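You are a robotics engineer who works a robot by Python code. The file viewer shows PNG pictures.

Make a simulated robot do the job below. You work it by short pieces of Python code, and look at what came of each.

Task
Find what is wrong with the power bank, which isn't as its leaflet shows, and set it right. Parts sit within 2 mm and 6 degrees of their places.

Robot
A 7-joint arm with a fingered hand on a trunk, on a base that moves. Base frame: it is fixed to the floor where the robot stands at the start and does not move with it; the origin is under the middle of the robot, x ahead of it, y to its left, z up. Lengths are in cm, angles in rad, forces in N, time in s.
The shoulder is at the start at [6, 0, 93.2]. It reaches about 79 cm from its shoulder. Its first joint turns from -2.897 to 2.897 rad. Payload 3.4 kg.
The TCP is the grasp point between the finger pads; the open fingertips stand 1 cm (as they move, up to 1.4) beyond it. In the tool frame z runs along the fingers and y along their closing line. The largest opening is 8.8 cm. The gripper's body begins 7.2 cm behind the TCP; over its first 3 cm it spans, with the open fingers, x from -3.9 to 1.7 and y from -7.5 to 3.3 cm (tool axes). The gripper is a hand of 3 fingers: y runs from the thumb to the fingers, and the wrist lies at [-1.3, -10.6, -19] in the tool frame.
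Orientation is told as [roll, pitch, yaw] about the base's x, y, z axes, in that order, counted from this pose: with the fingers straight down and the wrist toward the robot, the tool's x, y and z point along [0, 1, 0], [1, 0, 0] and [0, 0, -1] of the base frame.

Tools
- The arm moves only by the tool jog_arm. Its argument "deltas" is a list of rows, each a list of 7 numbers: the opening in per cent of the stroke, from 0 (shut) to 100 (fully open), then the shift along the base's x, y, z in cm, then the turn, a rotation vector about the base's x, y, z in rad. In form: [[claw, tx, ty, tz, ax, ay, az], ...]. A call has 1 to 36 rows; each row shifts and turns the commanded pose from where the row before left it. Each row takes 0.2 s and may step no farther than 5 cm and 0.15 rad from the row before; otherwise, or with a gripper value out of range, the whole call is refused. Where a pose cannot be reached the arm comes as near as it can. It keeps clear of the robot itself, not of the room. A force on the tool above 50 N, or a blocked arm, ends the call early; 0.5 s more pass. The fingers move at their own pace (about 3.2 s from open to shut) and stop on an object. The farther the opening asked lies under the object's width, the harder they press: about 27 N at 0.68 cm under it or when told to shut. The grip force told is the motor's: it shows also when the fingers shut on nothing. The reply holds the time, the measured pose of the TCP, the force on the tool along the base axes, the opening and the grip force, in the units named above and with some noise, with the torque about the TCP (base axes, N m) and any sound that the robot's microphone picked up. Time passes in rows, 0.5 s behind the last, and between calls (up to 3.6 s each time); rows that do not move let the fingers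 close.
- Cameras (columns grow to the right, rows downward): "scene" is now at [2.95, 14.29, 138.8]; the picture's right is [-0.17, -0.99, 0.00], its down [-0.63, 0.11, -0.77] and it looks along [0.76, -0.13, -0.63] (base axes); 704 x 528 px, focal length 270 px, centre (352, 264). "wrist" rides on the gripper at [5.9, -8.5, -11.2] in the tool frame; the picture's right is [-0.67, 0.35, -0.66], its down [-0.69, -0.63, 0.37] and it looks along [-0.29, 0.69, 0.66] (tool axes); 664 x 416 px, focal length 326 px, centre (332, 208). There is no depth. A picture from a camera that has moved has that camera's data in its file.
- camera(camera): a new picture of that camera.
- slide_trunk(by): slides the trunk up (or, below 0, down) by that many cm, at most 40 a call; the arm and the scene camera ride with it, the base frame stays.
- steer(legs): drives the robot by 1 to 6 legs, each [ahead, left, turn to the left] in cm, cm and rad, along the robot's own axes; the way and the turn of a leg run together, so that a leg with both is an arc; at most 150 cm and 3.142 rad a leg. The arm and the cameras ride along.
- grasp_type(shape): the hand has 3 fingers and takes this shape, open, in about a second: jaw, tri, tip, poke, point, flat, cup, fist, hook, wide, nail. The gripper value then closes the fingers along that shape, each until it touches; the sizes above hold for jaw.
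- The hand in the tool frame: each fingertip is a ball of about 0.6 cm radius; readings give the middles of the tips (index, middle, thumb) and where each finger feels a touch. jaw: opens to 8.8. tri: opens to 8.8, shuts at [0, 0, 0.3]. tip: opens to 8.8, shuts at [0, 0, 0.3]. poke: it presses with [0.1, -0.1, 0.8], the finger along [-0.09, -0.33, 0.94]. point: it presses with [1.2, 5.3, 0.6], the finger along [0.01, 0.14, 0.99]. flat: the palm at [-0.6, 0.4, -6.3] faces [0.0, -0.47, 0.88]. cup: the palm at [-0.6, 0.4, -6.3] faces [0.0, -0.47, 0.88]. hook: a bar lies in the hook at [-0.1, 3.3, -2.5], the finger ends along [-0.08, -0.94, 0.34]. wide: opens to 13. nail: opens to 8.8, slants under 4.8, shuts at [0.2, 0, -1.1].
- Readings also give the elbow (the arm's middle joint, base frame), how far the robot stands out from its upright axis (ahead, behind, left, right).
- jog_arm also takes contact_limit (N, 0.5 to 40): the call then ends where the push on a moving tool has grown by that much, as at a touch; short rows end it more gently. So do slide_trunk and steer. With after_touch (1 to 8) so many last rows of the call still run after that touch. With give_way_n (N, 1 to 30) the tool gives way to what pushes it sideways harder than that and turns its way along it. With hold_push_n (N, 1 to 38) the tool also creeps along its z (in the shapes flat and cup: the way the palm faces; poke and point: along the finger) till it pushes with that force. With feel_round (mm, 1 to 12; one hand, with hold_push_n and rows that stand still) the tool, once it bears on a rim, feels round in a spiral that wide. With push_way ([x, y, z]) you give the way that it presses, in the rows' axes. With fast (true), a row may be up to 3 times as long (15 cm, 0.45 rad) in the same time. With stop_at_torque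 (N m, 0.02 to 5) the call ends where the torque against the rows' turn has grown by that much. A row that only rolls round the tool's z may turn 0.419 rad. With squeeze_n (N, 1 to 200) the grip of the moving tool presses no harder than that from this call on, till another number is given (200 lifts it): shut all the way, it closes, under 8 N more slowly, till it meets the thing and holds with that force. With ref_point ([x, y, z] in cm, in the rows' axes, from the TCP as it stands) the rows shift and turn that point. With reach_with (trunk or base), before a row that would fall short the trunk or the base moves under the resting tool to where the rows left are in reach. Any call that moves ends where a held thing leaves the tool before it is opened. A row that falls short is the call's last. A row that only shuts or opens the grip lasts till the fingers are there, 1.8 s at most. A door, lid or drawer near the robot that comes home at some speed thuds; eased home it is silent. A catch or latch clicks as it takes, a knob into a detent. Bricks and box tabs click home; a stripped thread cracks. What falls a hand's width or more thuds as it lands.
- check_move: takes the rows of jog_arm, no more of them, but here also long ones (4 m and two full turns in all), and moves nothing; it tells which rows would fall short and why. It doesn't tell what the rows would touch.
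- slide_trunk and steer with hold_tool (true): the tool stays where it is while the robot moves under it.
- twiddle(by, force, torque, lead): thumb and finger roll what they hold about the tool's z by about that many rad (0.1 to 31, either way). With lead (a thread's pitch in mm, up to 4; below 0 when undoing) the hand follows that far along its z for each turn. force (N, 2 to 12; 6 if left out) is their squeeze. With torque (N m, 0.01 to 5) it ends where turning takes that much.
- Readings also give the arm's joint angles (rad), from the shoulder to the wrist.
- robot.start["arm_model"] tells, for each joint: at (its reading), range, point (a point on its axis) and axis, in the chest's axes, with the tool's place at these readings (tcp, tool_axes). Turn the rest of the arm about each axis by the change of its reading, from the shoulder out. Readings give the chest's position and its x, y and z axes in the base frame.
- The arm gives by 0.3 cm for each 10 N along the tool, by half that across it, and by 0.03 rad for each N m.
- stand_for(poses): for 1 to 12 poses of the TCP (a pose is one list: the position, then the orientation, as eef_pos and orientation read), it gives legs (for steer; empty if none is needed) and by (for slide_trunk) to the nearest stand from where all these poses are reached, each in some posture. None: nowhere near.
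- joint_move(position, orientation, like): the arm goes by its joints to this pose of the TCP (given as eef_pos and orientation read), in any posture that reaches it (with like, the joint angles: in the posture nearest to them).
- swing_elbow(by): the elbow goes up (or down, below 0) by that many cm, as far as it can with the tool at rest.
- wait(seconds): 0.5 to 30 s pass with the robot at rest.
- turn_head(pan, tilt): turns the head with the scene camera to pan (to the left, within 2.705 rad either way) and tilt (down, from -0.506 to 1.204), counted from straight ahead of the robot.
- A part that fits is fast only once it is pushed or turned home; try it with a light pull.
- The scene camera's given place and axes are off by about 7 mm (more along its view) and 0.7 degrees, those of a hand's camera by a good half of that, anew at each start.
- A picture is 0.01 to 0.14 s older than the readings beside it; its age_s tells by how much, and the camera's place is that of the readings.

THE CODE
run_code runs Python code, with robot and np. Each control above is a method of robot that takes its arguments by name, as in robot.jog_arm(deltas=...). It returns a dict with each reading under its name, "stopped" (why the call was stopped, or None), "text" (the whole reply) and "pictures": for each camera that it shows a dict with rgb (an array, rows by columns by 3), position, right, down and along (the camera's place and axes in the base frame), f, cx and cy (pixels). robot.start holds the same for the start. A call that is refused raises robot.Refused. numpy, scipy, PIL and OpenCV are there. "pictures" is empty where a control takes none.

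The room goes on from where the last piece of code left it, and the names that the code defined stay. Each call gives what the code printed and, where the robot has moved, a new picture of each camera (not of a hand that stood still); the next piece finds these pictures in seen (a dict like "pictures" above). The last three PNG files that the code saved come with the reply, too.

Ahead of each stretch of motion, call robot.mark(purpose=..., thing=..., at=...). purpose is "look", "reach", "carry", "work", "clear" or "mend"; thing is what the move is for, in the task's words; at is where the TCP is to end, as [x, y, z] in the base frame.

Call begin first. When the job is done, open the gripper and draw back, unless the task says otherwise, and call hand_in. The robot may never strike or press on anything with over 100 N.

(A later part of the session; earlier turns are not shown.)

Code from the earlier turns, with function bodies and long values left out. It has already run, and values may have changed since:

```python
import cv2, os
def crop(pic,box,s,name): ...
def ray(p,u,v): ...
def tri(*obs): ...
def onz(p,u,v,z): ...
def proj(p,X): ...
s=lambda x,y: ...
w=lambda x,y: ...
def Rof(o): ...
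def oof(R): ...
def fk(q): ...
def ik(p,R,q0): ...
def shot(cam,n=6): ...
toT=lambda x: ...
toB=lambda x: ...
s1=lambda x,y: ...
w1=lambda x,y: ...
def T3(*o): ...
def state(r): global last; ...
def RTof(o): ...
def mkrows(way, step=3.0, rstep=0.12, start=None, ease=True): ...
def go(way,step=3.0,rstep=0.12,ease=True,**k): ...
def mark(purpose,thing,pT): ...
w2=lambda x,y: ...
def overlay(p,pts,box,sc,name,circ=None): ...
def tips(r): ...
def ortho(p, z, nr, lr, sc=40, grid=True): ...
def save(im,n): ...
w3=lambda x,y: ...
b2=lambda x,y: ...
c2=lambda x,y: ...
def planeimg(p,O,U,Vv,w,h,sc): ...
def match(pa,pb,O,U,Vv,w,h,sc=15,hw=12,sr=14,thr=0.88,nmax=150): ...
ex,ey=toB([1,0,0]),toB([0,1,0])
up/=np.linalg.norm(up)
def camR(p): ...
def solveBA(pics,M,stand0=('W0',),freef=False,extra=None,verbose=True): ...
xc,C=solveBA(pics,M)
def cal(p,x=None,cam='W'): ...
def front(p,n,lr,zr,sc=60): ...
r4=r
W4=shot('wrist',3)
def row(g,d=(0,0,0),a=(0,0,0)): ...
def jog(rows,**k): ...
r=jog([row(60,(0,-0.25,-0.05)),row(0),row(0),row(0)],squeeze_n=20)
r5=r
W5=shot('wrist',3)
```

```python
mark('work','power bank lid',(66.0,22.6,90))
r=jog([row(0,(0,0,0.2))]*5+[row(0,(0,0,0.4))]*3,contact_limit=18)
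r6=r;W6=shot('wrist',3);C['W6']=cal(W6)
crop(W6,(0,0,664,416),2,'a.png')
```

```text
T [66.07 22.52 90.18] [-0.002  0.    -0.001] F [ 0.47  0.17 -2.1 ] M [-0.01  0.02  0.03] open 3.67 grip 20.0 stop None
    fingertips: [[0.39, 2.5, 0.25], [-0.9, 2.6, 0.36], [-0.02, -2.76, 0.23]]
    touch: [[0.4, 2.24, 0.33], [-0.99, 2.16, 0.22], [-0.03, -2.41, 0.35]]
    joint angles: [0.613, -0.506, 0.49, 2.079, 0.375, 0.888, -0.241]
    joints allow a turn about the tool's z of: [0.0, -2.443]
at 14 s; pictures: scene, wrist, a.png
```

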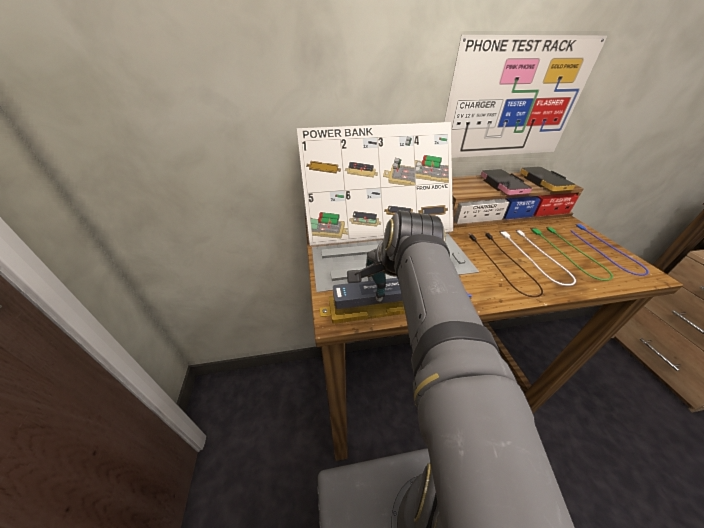

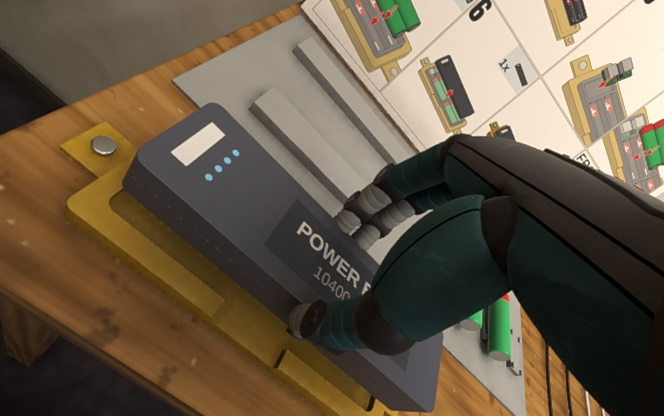

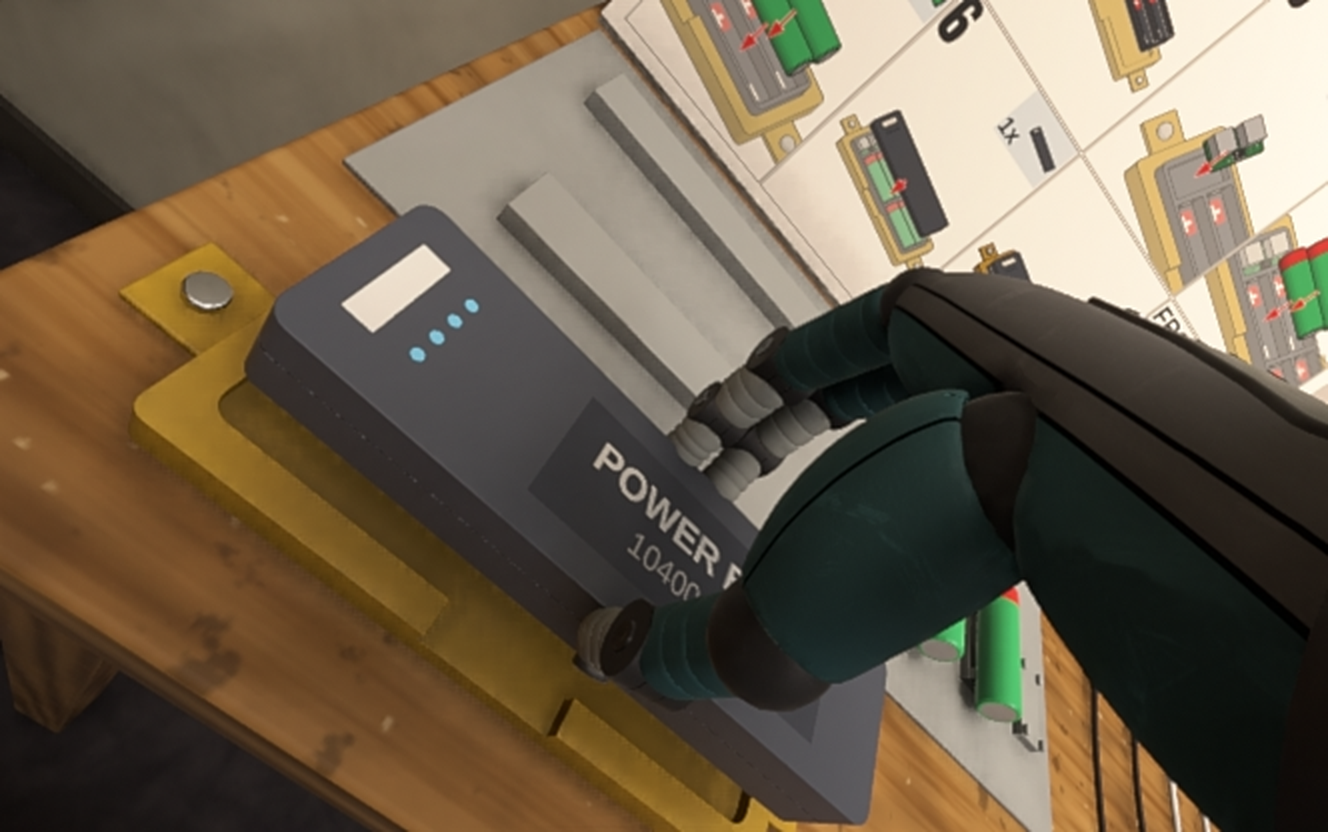

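```python
mark('mend','power bank',(66.0,22.6,88.0))
r=jog([row(0,(0,0,-0.5))]*2+[row(0,(0,0,-0.2))]*6+[row(0)]*2,contact_limit=7)
r7=r;W7=shot('wrist',3);C['W7']=cal(W7)
save(np.vstack([front(C[k],63.66,(12,33),(84.5,91.5),50) for k in ('W5','W6','W7')]),'a.png')
```

```text
T [66.07 22.6  88.08] [ 0.    -0.002  0.001] F [-0.51  0.24 -0.4 ] M [-0.01 -0.01 -0.02] open 3.66 grip 20.2 stop None
    mean force: [-0.95, 0.8, 1.03]
    fingertips: [[0.39, 2.5, 0.25], [-0.9, 2.6, 0.36], [-0.02, -2.76, 0.31]]
    touch: [[0.36, 2.22, 0.31], [-0.94, 2.22, 0.2], [0.02, -2.38, 0.32]]
    joint angles: [0.597, -0.506, 0.494, 2.149, 0.387, 0.819, -0.253]
    joints allow a turn about the tool's z of: [0.0, -2.443]
at 16 s; pictures: scene, wrist, a.png
```

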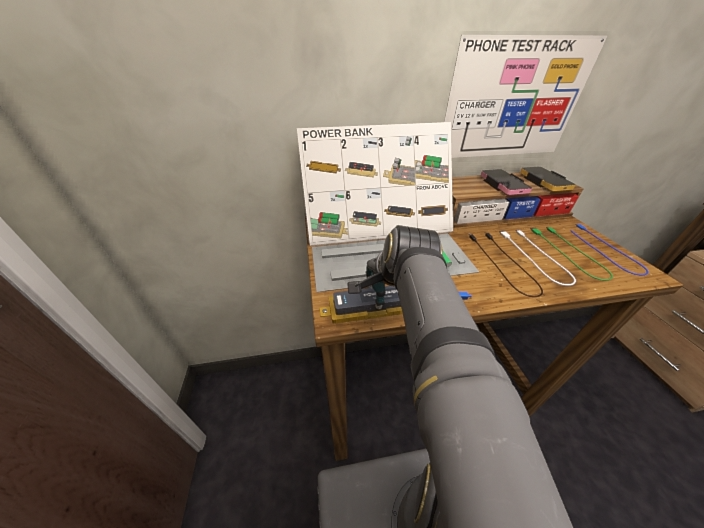

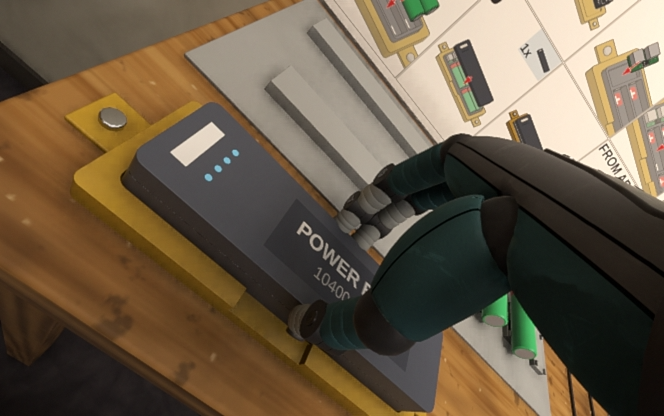

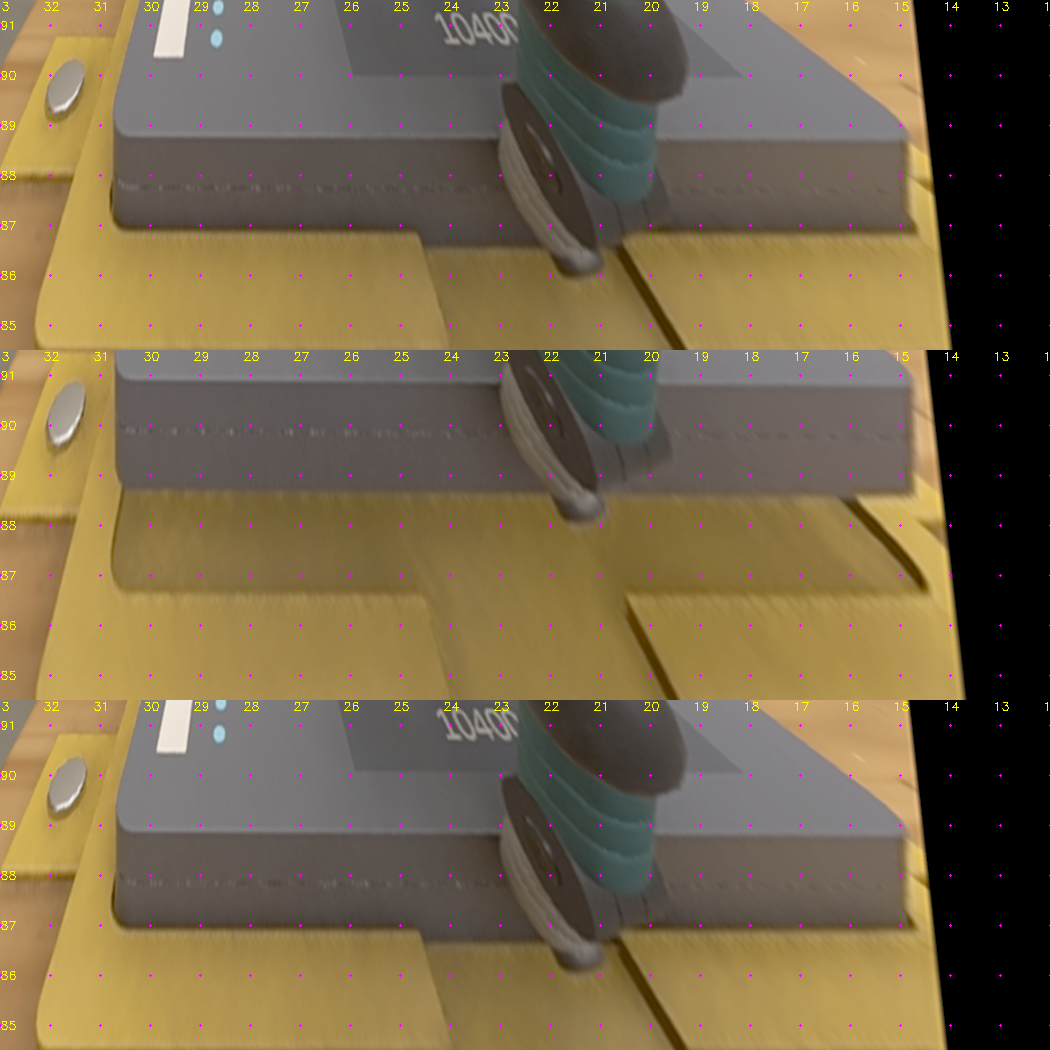

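```python
r=jog([row(0,(0,0,-0.15))]*2+[row(0)]*2)
mark('mend','power bank lid',(66.0,22.6,88.45))
r=jog([row(60,(0,0,0.3)),row(60),row(60),row(60,(0,0,0.2)),row(60,(0,0,0.2))])
r=jog([row(0)]*3,squeeze_n=6)
r8=r;W8=shot('wrist',3);C['W8']=cal(W8)
overlay(C['W8'],tips(r8),(240,150,440,400),4,'b.png',0.6)
```

```text
T [66.05 22.6  88.05] [-0.002 -0.003 -0.001] F [-2.06 -1.38  3.5 ] M [ 0.01 -0.01 -0.01] open 3.6 grip 19.6 stop None
    mean force: [-2.21, 0.06, 3.92]
    fingertips: [[0.48, 2.5, 0.28], [-0.9, 2.6, 0.36], [-0.02, -2.76, 0.31]]
    touch: [[0.47, 2.12, 0.25], [-0.9, 2.13, 0.32], [-0.01, -2.47, 0.3]]
    joint angles: [0.595, -0.506, 0.496, 2.15, 0.386, 0.813, -0.251]
    joints allow a turn about the tool's z of: [0.0, -2.618]
T [65.98 22.51 88.42] [-0.    -0.002 -0.001] F [ 0.38  0.14 -0.5 ] M [-0.02 -0.02  0.  ] open 5.35 grip 0.1 stop None
    fingertips: [[0.52, 3.25, 0.33], [-0.98, 3.25, 0.41], [-0.05, -3.44, 0.22]]
    joint angles: [0.597, -0.508, 0.49, 2.14, 0.384, 0.831, -0.25]
    joints allow a turn about the tool's z of: [0.0, -2.443]
T [65.92 22.55 88.62] [-0.002  0.    -0.001] F [0.19 0.07 1.4 ] M [0.04 0.03 0.03] open 4.15 grip 6.1 stop None
    mean force: [0.09, -0.08, 0.46]
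    fingertips: [[0.55, 2.45, 0.29], [-1.01, 2.65, 0.29], [0.01, -2.85, 0.2]]
    touch: [[0.54, 2.22, 0.4], [-1.02, 2.2, 0.39], [-0.06, -2.4, 0.37]]
    joint angles: [0.597, -0.508, 0.49, 2.138, 0.382, 0.833, -0.25]
    joints allow a turn about the tool's z of: [0.0, -2.443]
at 20 s; pictures: scene, wrist, b.png
```

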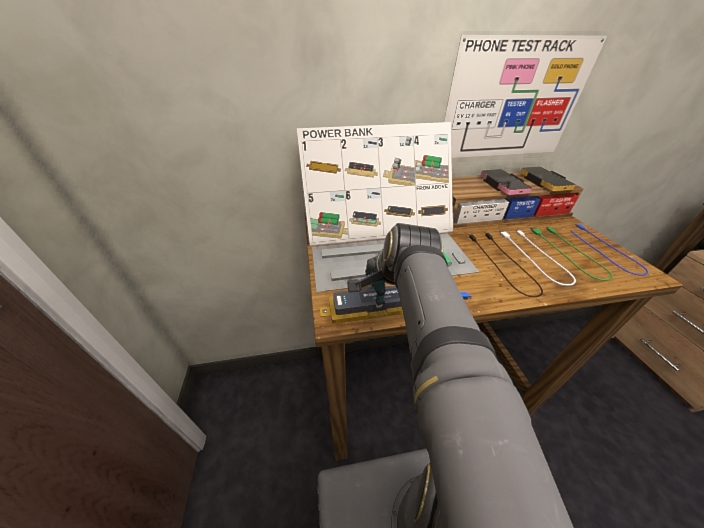

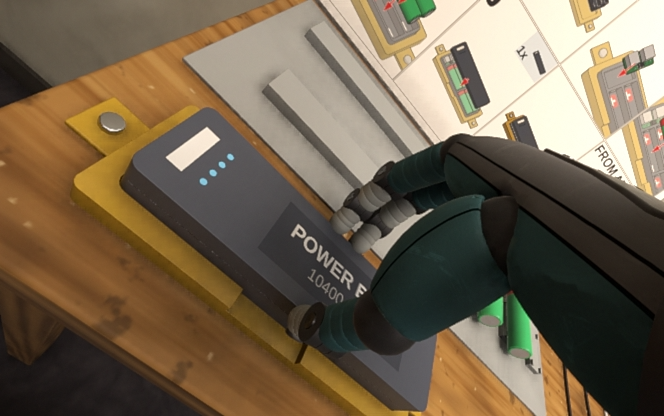

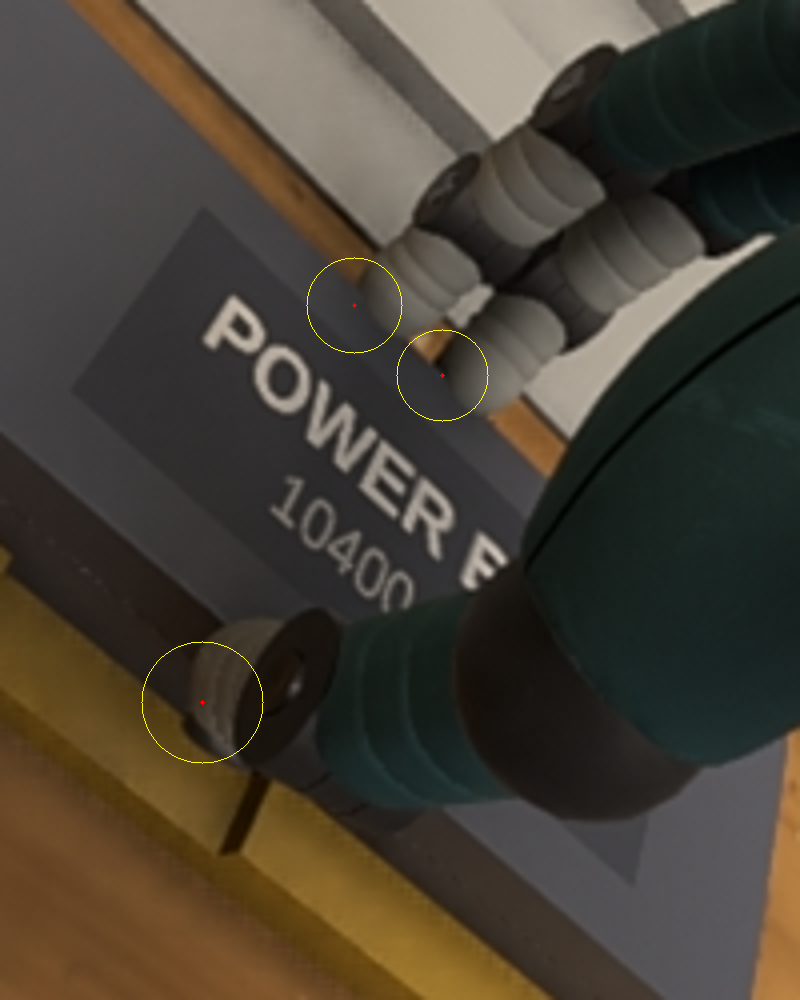

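```python
save(ortho(C['W1'],86.0,(72,92),(-7,19),45),'a.png')
def leafimg(p,l0,l1,h0,h1,sc):
    O=toB([91.0,0,86.7]);
    jj,ii=np.meshgrid(np.arange(int((l1-l0)*sc))+.5,np.arange(int((h1-h0)*sc))+.5)
    X=O+(l1-jj[...,None]/sc)*ey+(h1-ii[...,None]/sc)*up
    uv=proj(p,X.reshape(-1,3)).reshape(*jj.shape,2).astype(np.float32)-.5
    return cv2.remap(p['rgb'],uv[...,0],uv[...,1],cv2.INTER_CUBIC)
save(leafimg(C['W2'],2,36,-1,26,36),'b.png')
save(leafimg(C['W3'],-6,36,-1,26,32),'c.png')
```

```text
at 20 s; pictures: a.png, b.png, c.png
```

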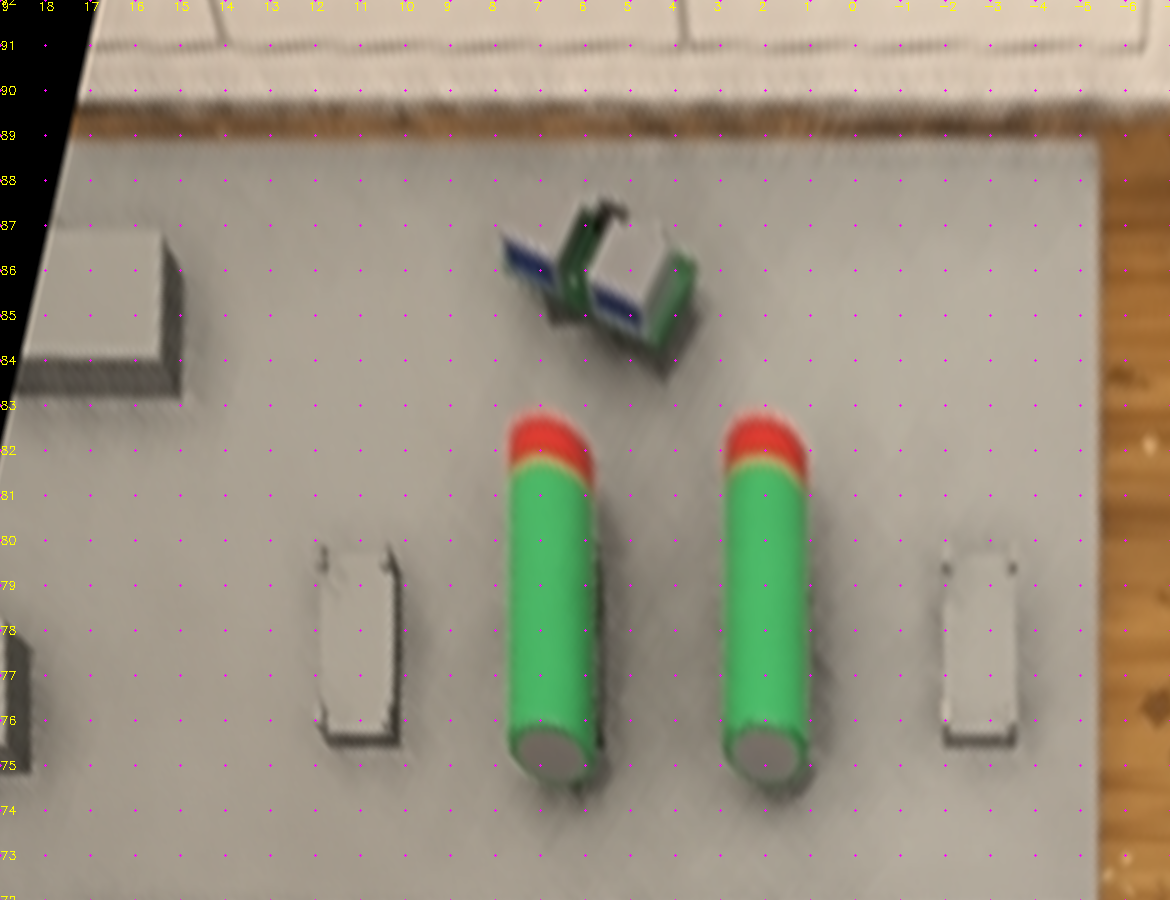

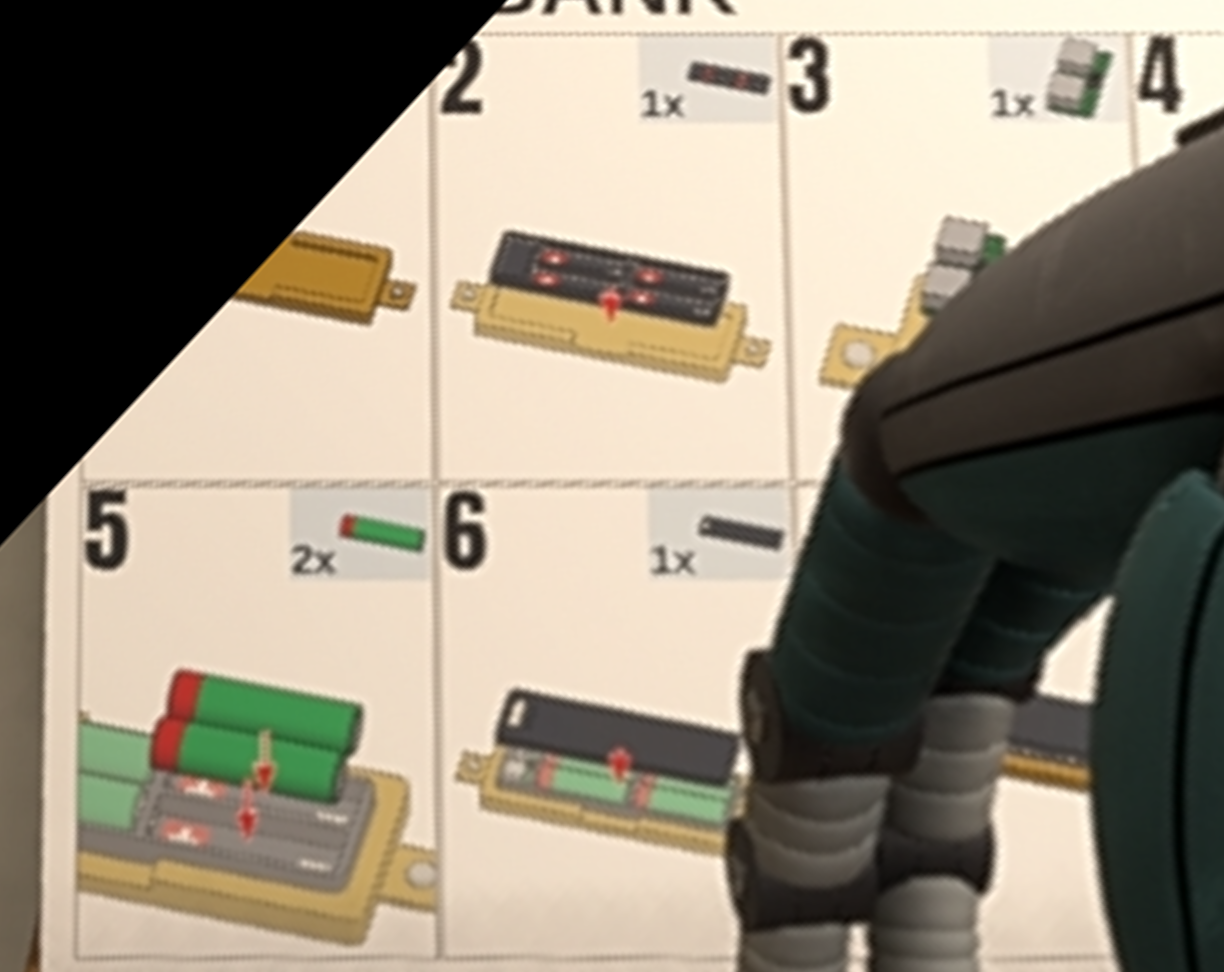

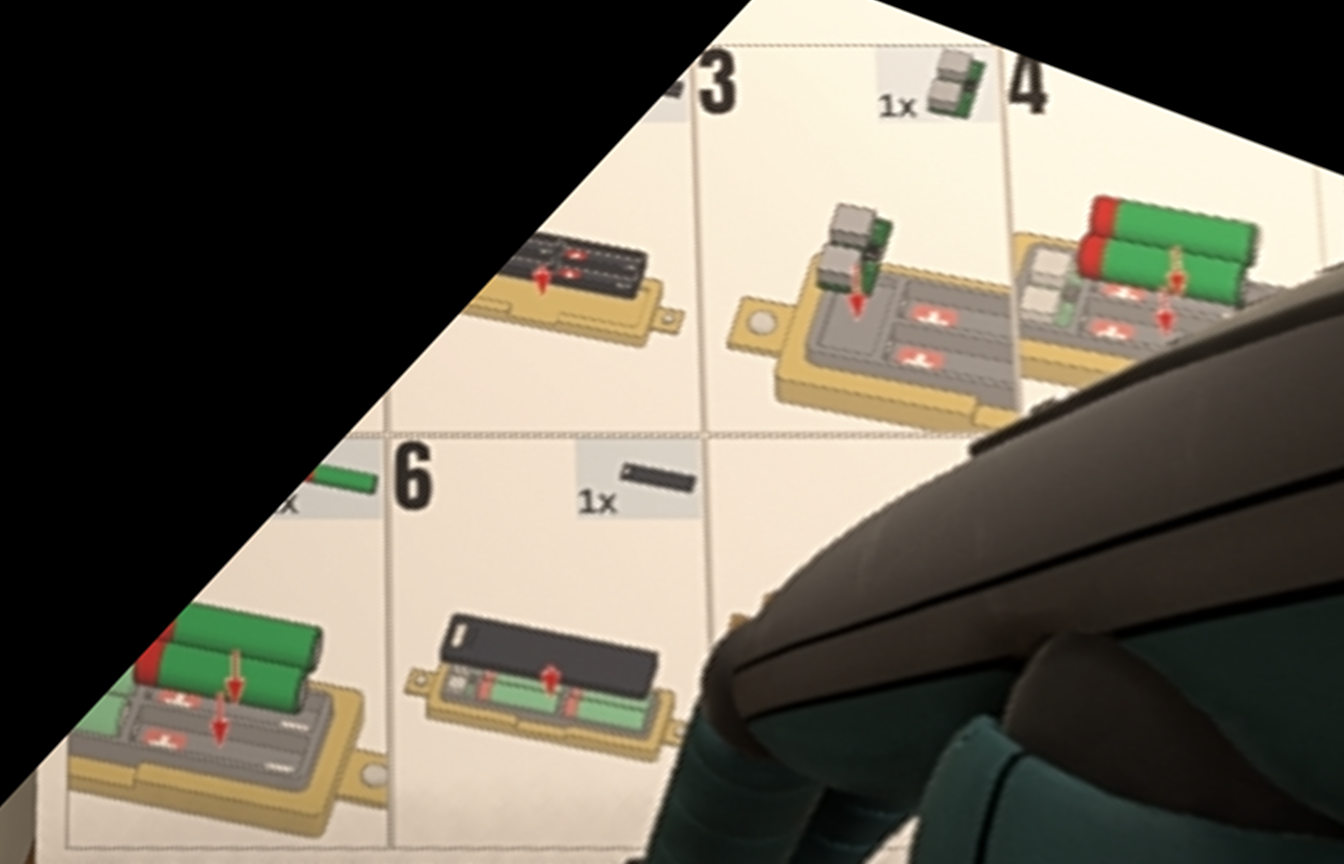

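```python
mark('work','power bank lid',(66.0,22.6,89.0))
r=jog([row(0,(0,0,0.15))]*3+[row(0)]*3)
r9=r;W9=shot('wrist',3);C['W9']=cal(W9)
save(np.vstack([front(C[k],63.7,(12,33),(84.5,91.5),60) for k in ('W8','W9')]),'a.png')
```

```text
T [66.03 22.45 89.01] [-0.002  0.    -0.001] F [ 0.17 -0.47  2.1 ] M [0.02 0.02 0.02] open 3.34 grip 4.4 stop None
    mean force: [0.34, -0.13, 2.27]
    fingertips: [[0.44, 2.0, 0.28], [-0.92, 2.16, 0.3], [0.04, -2.29, 0.25]]
    touch: [[0.77, 2.12, 0.89], [-1.29, 2.14, 0.91], [-0.46, -2.45, 0.9]]
    joint angles: [0.599, -0.506, 0.49, 2.121, 0.377, 0.846, -0.244]
    joints allow a turn about the tool's z of: [0.0, -2.443]
at 21 s; pictures: scene, wrist, a.png
```

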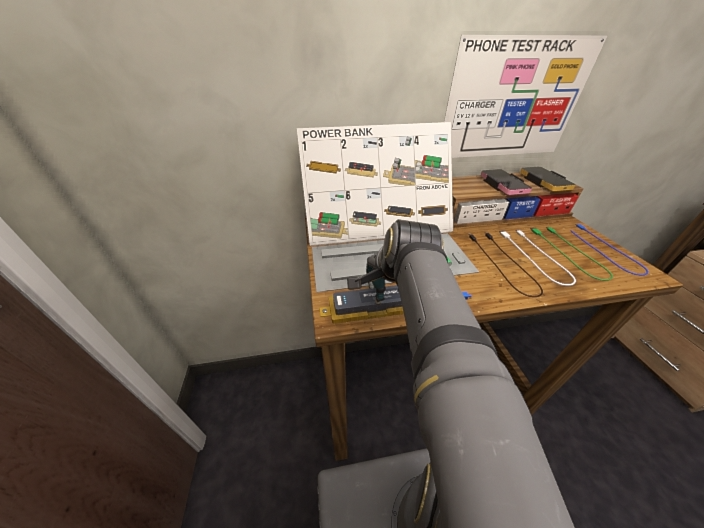

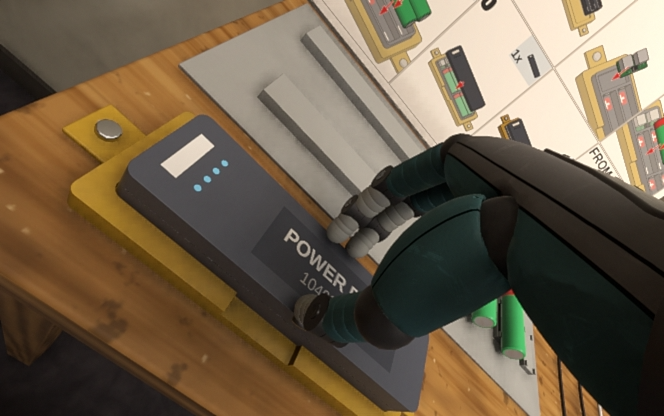

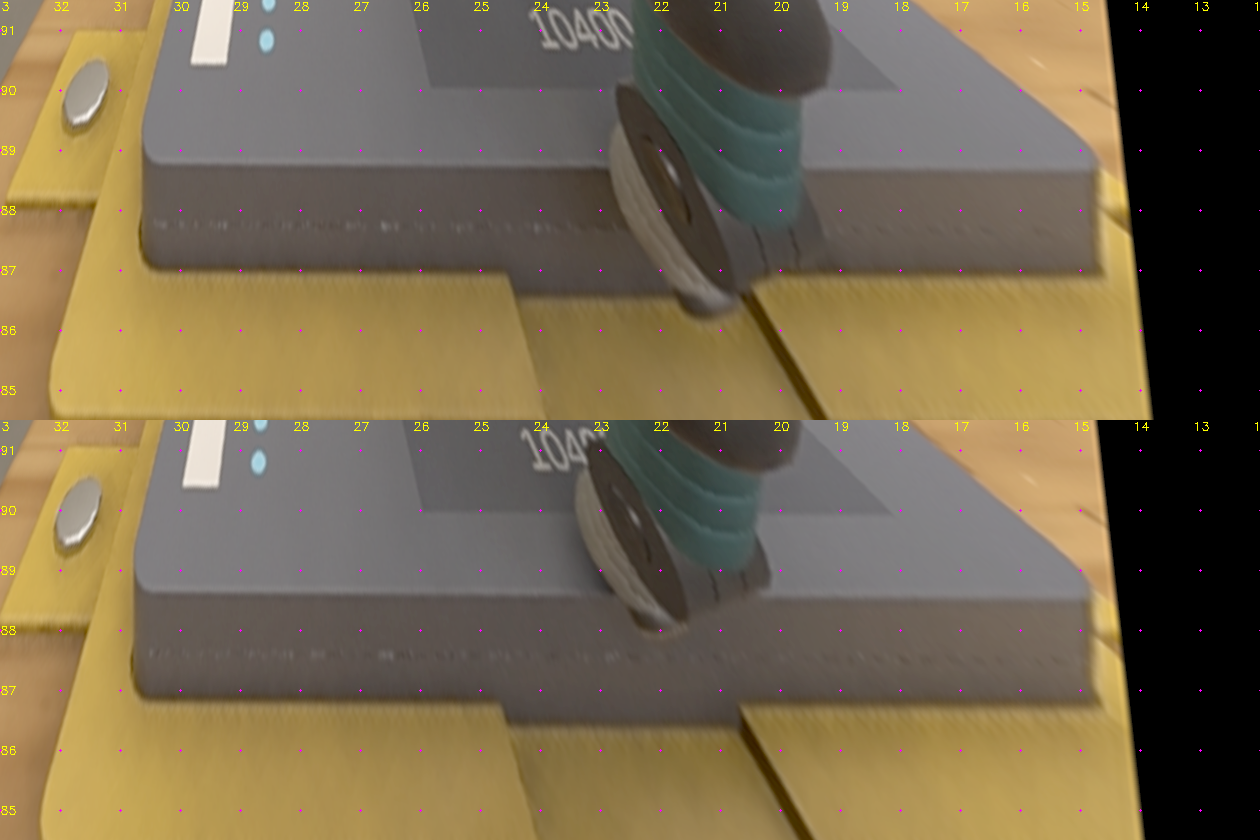

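```python
mark('mend','power bank lid',(66.0,22.55,88.15))
r=jog([row(58),row(58),row(58,(0,0.05,-0.45)),row(58,(0,0,-0.4))])
r=jog([row(0)]*3,squeeze_n=5)
r8=r;W8=shot('wrist',3);C['W8']=cal(W8)
mark('work','power bank lid',(66.0,22.55,88.6))
r=jog([row(0,(0,0,0.15))]*3+[row(0)]*3)
r9=r;W9=shot('wrist',3);C['W9']=cal(W9)
save(np.vstack([front(C[k],63.7,(12,33),(84.5,91.5),60) for k in ('W8','W9')]),'a.png')
```

```text
T [66.03 22.58 87.99] [-0.    -0.002 -0.001] F [ 0.47  0.17 -0.3 ] M [ 0.01 -0.01 -0.03] open 5.03 grip 0.1 stop None
    fingertips: [[0.5, 3.07, 0.26], [-1.01, 3.04, 0.29], [-0.02, -3.32, 0.19]]
    joint angles: [0.592, -0.504, 0.494, 2.15, 0.382, 0.815, -0.248]
    joints allow a turn about the tool's z of: [0.0, -2.443]
T [66.   22.59 88.02] [ 0.     0.    -0.001] F [-0.73 -0.05  0.5 ] M [-0.02  0.02 -0.01] open 4.15 grip 5.1 stop None
    mean force: [0.08, 0.21, 0.26]
    fingertips: [[0.47, 2.64, 0.26], [-0.96, 2.54, 0.26], [-0.02, -2.87, 0.26]]
    touch: [[0.51, 2.23, 0.32], [-0.97, 2.17, 0.32], [0.04, -2.37, 0.27]]
    joint angles: [0.592, -0.506, 0.494, 2.15, 0.382, 0.817, -0.248]
    joints allow a turn about the tool's z of: [0.0, -2.443]
T [66.16 22.49 88.27] [ 0.     0.    -0.001] F [-0.8   0.46 -1.4 ] M [-0.01  0.05 -0.04] open 4.16 grip 4.8 stop None
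    mean force: [-1.14, 0.12, -1.56]
    fingertips: [[0.48, 2.46, 0.25], [-0.96, 2.54, 0.26], [-0.02, -2.87, 0.26]]
    touch: [[0.52, 2.12, 0.35], [-1.06, 2.08, 0.36], [-0.02, -2.5, 0.33]]
    joint angles: [0.593, -0.504, 0.494, 2.136, 0.379, 0.829, -0.243]
    joints allow a turn about the tool's z of: [0.0, -2.443]
at 25 s; pictures: scene, wrist, a.png
```

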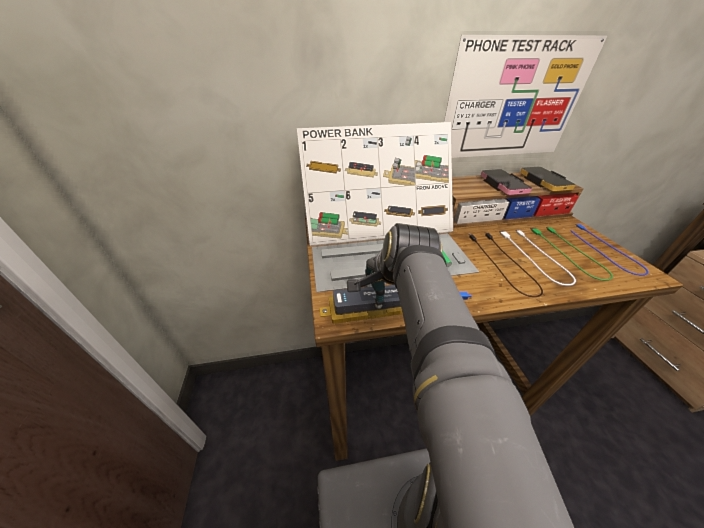

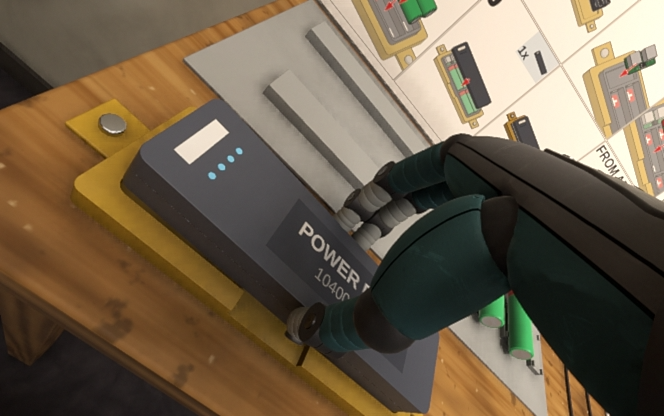

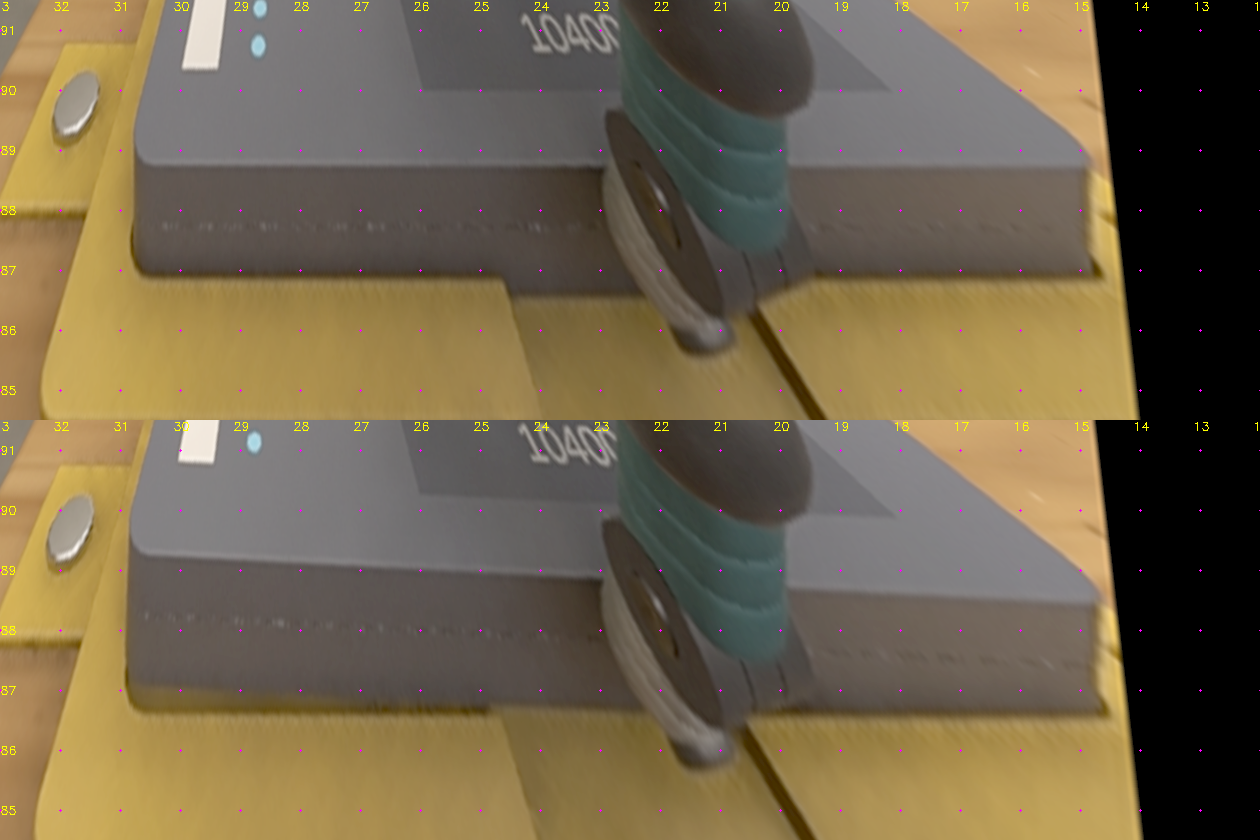

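```python
mark('work','power bank lid',(65.7,22.55,88.0))
r=jog([row(0,(0,0,-0.3))]*2+[row(0)]*2)
r=jog([row(0)]*4,squeeze_n=28)
r=jog([row(0,(-0.12,0,0))]*3+[row(0)]*3)
r8=r;W8=shot('wrist',3);C['W8']=cal(W8)
save(np.vstack([front(C[k],63.7,(12,33),(84.5,91.5),60) for k in ('W8',)]),'a.png')
```

```text
T [66.05 22.59 87.86] [-0.002 -0.002 -0.001] F [-1.2  -0.22  2.7 ] M [0.   0.08 0.02] open 4.22 grip 5.1 stop None
    mean force: [-1.04, 0.86, 2.36]
    fingertips: [[0.48, 2.46, 0.25], [-0.96, 2.54, 0.26], [-0.02, -2.87, 0.26]]
    touch: [[0.54, 2.11, 0.33], [-1.05, 2.08, 0.3], [-0.04, -2.54, 0.32]]
    joint angles: [0.59, -0.503, 0.494, 2.15, 0.38, 0.812, -0.246]
    joints allow a turn about the tool's z of: [0.0, -2.618]
T [66.02 22.58 87.86] [ 0.001 -0.003 -0.005] F [-1.51 -1.71  2.  ] M [-0.02 -0.05 -0.04] open 3.42 grip 27.1 stop None
    mean force: [-1.76, -0.04, 2.49]
    fingertips: [[0.63, 2.4, 0.27], [-0.92, 2.52, 0.31], [-0.03, -2.82, 0.29]]
    touch: [[0.56, 2.16, 0.32], [-0.91, 2.22, 0.3], [-0.05, -2.49, 0.19]]
    joint angles: [0.59, -0.504, 0.492, 2.152, 0.38, 0.812, -0.246]
    joints allow a turn about the tool's z of: [0.0, -2.618]
T [65.9  22.61 87.93] [-0.002 -0.004 -0.003] F [4.12 0.95 2.8 ] M [ 0.05 -0.06  0.01] open 3.37 grip 27.3 stop None
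    mean force: [3.61, -1.3, 3.1]
    fingertips: [[0.49, 2.43, 0.39], [-0.93, 2.64, 0.34], [-0.07, -2.65, 0.2]]
    touch: [[0.48, 2.35, 0.37], [-0.93, 2.26, 0.31], [-0.06, -2.36, 0.19]]
    joint angles: [0.613, -0.525, 0.504, 2.164, 0.408, 0.817, -0.269]
    joints allow a turn about the tool's z of: [0.0, -2.618]
at 29 s; pictures: scene, wrist, a.png
```

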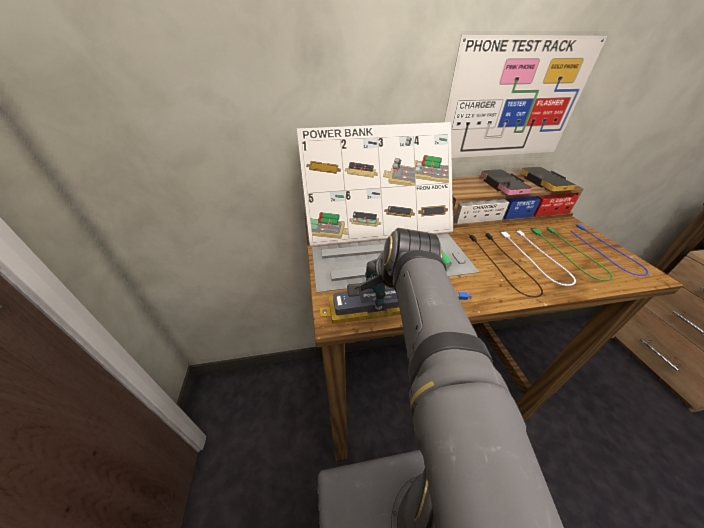

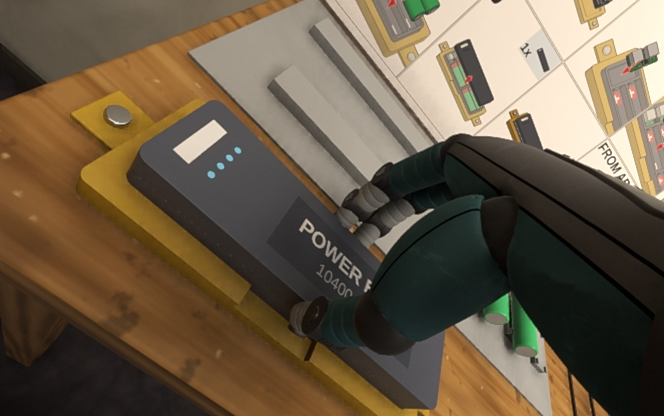

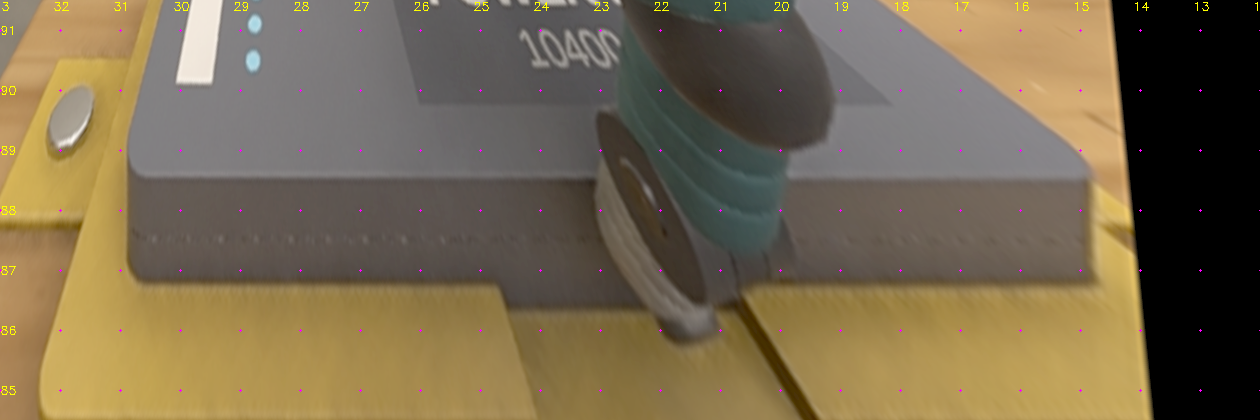

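```python
def fview(n=63.7):
    W=shot('wrist',2);return front(cal(W),n,(12,33),(85,91),55)
ims=[]
r=jog([row(0,(-0.14,0,0))]*3+[row(0)]*3);ims.append(fview())
r=jog([row(0,(0,0,0.15))]*2+[row(0)]*3);ims.append(fview())
r=jog([row(0,(0,0,0.1))]*2+[row(0)]*3);ims.append(fview())
save(np.vstack(ims),'a.png')
```

```text
T [65.81 22.69 87.98] [ 0.    -0.009 -0.001] F [12.04  1.67  1.4 ] M [ 0.01 -0.15  0.06] open 3.5 grip 27.3 stop None
    mean force: [11.51, -1.8, 0.91]
    fingertips: [[0.39, 2.67, 0.26], [-0.9, 2.72, 0.26], [-0.05, -2.52, 0.2]]
    touch: [[0.32, 2.45, 0.29], [-0.82, 2.44, 0.33], [-0.02, -2.19, 0.18]]
    joint angles: [0.604, -0.539, 0.494, 2.175, 0.415, 0.817, -0.278]
    joints allow a turn about the tool's z of: [0.0, -2.618]
T [65.51 22.54 88.07] [ 0.001 -0.003  0.   ] F [6.32 0.46 0.5 ] M [ 0.03 -0.09  0.07] open 3.5 grip 26.1 stop None
    mean force: [6.62, -2.1, 0.3]
    fingertips: [[0.39, 2.67, 0.26], [-0.9, 2.72, 0.26], [-0.21, -2.56, 0.21]]
    touch: [[0.35, 2.34, 0.29], [-0.91, 2.37, 0.28], [-0.21, -2.19, 0.18]]
    joint angles: [0.604, -0.539, 0.49, 2.168, 0.412, 0.831, -0.276]
    joints allow a turn about the tool's z of: [0.0, -2.618]
    heard: pop
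T [65.54 22.64 88.38] [-0.    -0.003 -0.   ] F [4.88 0.9  0.8 ] M [-0.01 -0.05  0.09] open 3.49 grip 27.0 stop None
    mean force: [4.97, -0.96, 0.83]
    fingertips: [[0.36, 2.66, 0.33], [-0.9, 2.72, 0.26], [-0.04, -2.65, 0.21]]
    touch: [[0.43, 2.31, 0.26], [-0.85, 2.41, 0.25], [-0.01, -2.17, 0.23]]
    joint angles: [0.604, -0.541, 0.489, 2.161, 0.41, 0.838, -0.274]
    joints allow a turn about the tool's z of: [0.0, -2.443]
at 32 s; pictures: scene, wrist, a.png
```

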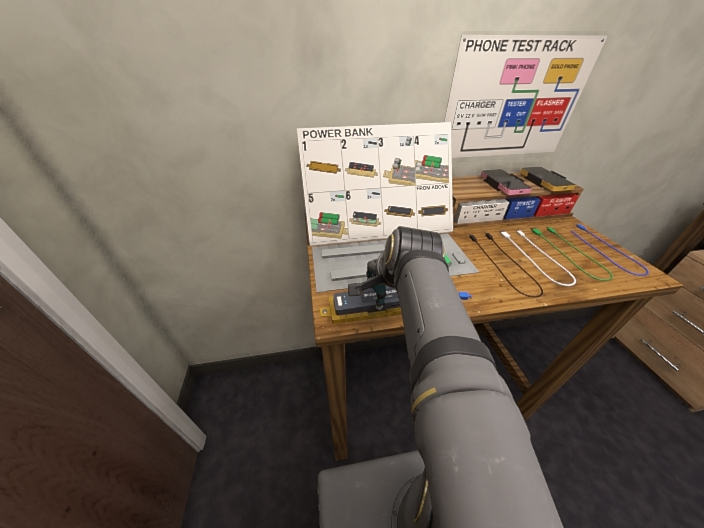

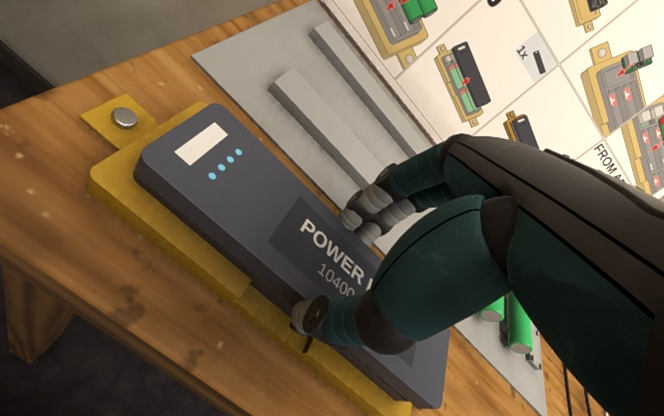

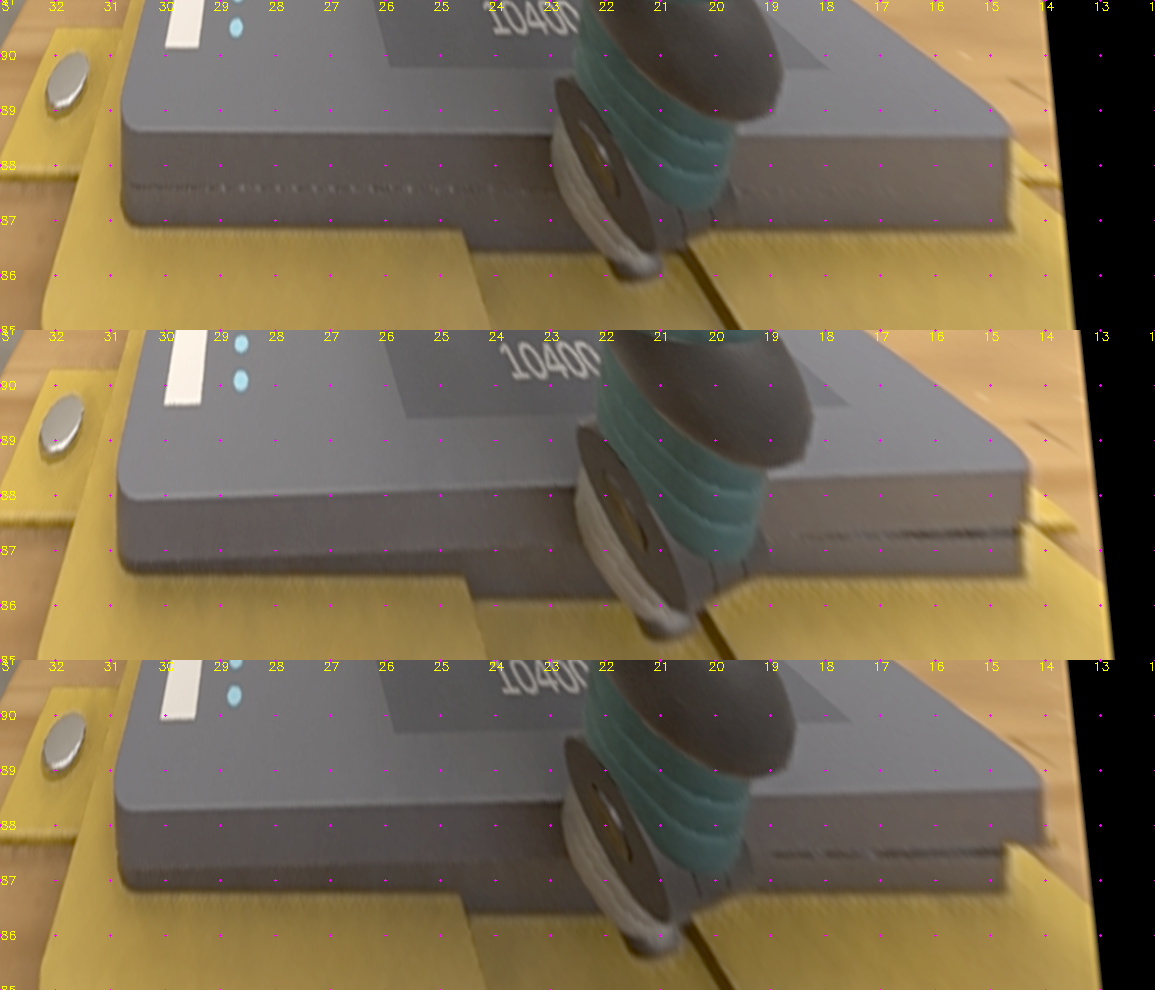

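```python
mark('carry','power bank lid',(66.0,22.6,91.0))
r=jog([row(0,(0.3,0,0.15)),row(0,(0.25,0,0.25)),row(0,(0.05,0,0.4)),row(0,(0,0,0.7)),row(0,(0,0,1.0))]+[row(0)]*2,squeeze_n=15)
r10=r;W10=shot('wrist',3);C['W10']=cal(W10)
crop(W10,(0,0,664,416),2,'a.png')
```

```text
T [65.94 22.58 90.88] [-0.002  0.    -0.003] F [-0.45  0.37 -0.8 ] M [-0.04 -0.01  0.02] open 3.69 grip 15.0 stop None
    mean force: [0.19, -0.25, -0.04]
    fingertips: [[0.65, 2.56, 0.26], [-0.91, 2.6, 0.26], [-0.04, -2.75, 0.22]]
    touch: [[0.55, 2.25, 0.24], [-0.85, 2.26, 0.28], [0.08, -2.34, 0.24]]
    joint angles: [0.621, -0.517, 0.492, 2.065, 0.38, 0.911, -0.243]
    joints allow a turn about the tool's z of: [0.0, -2.269]
at 34 s; pictures: scene, wrist, a.png
```

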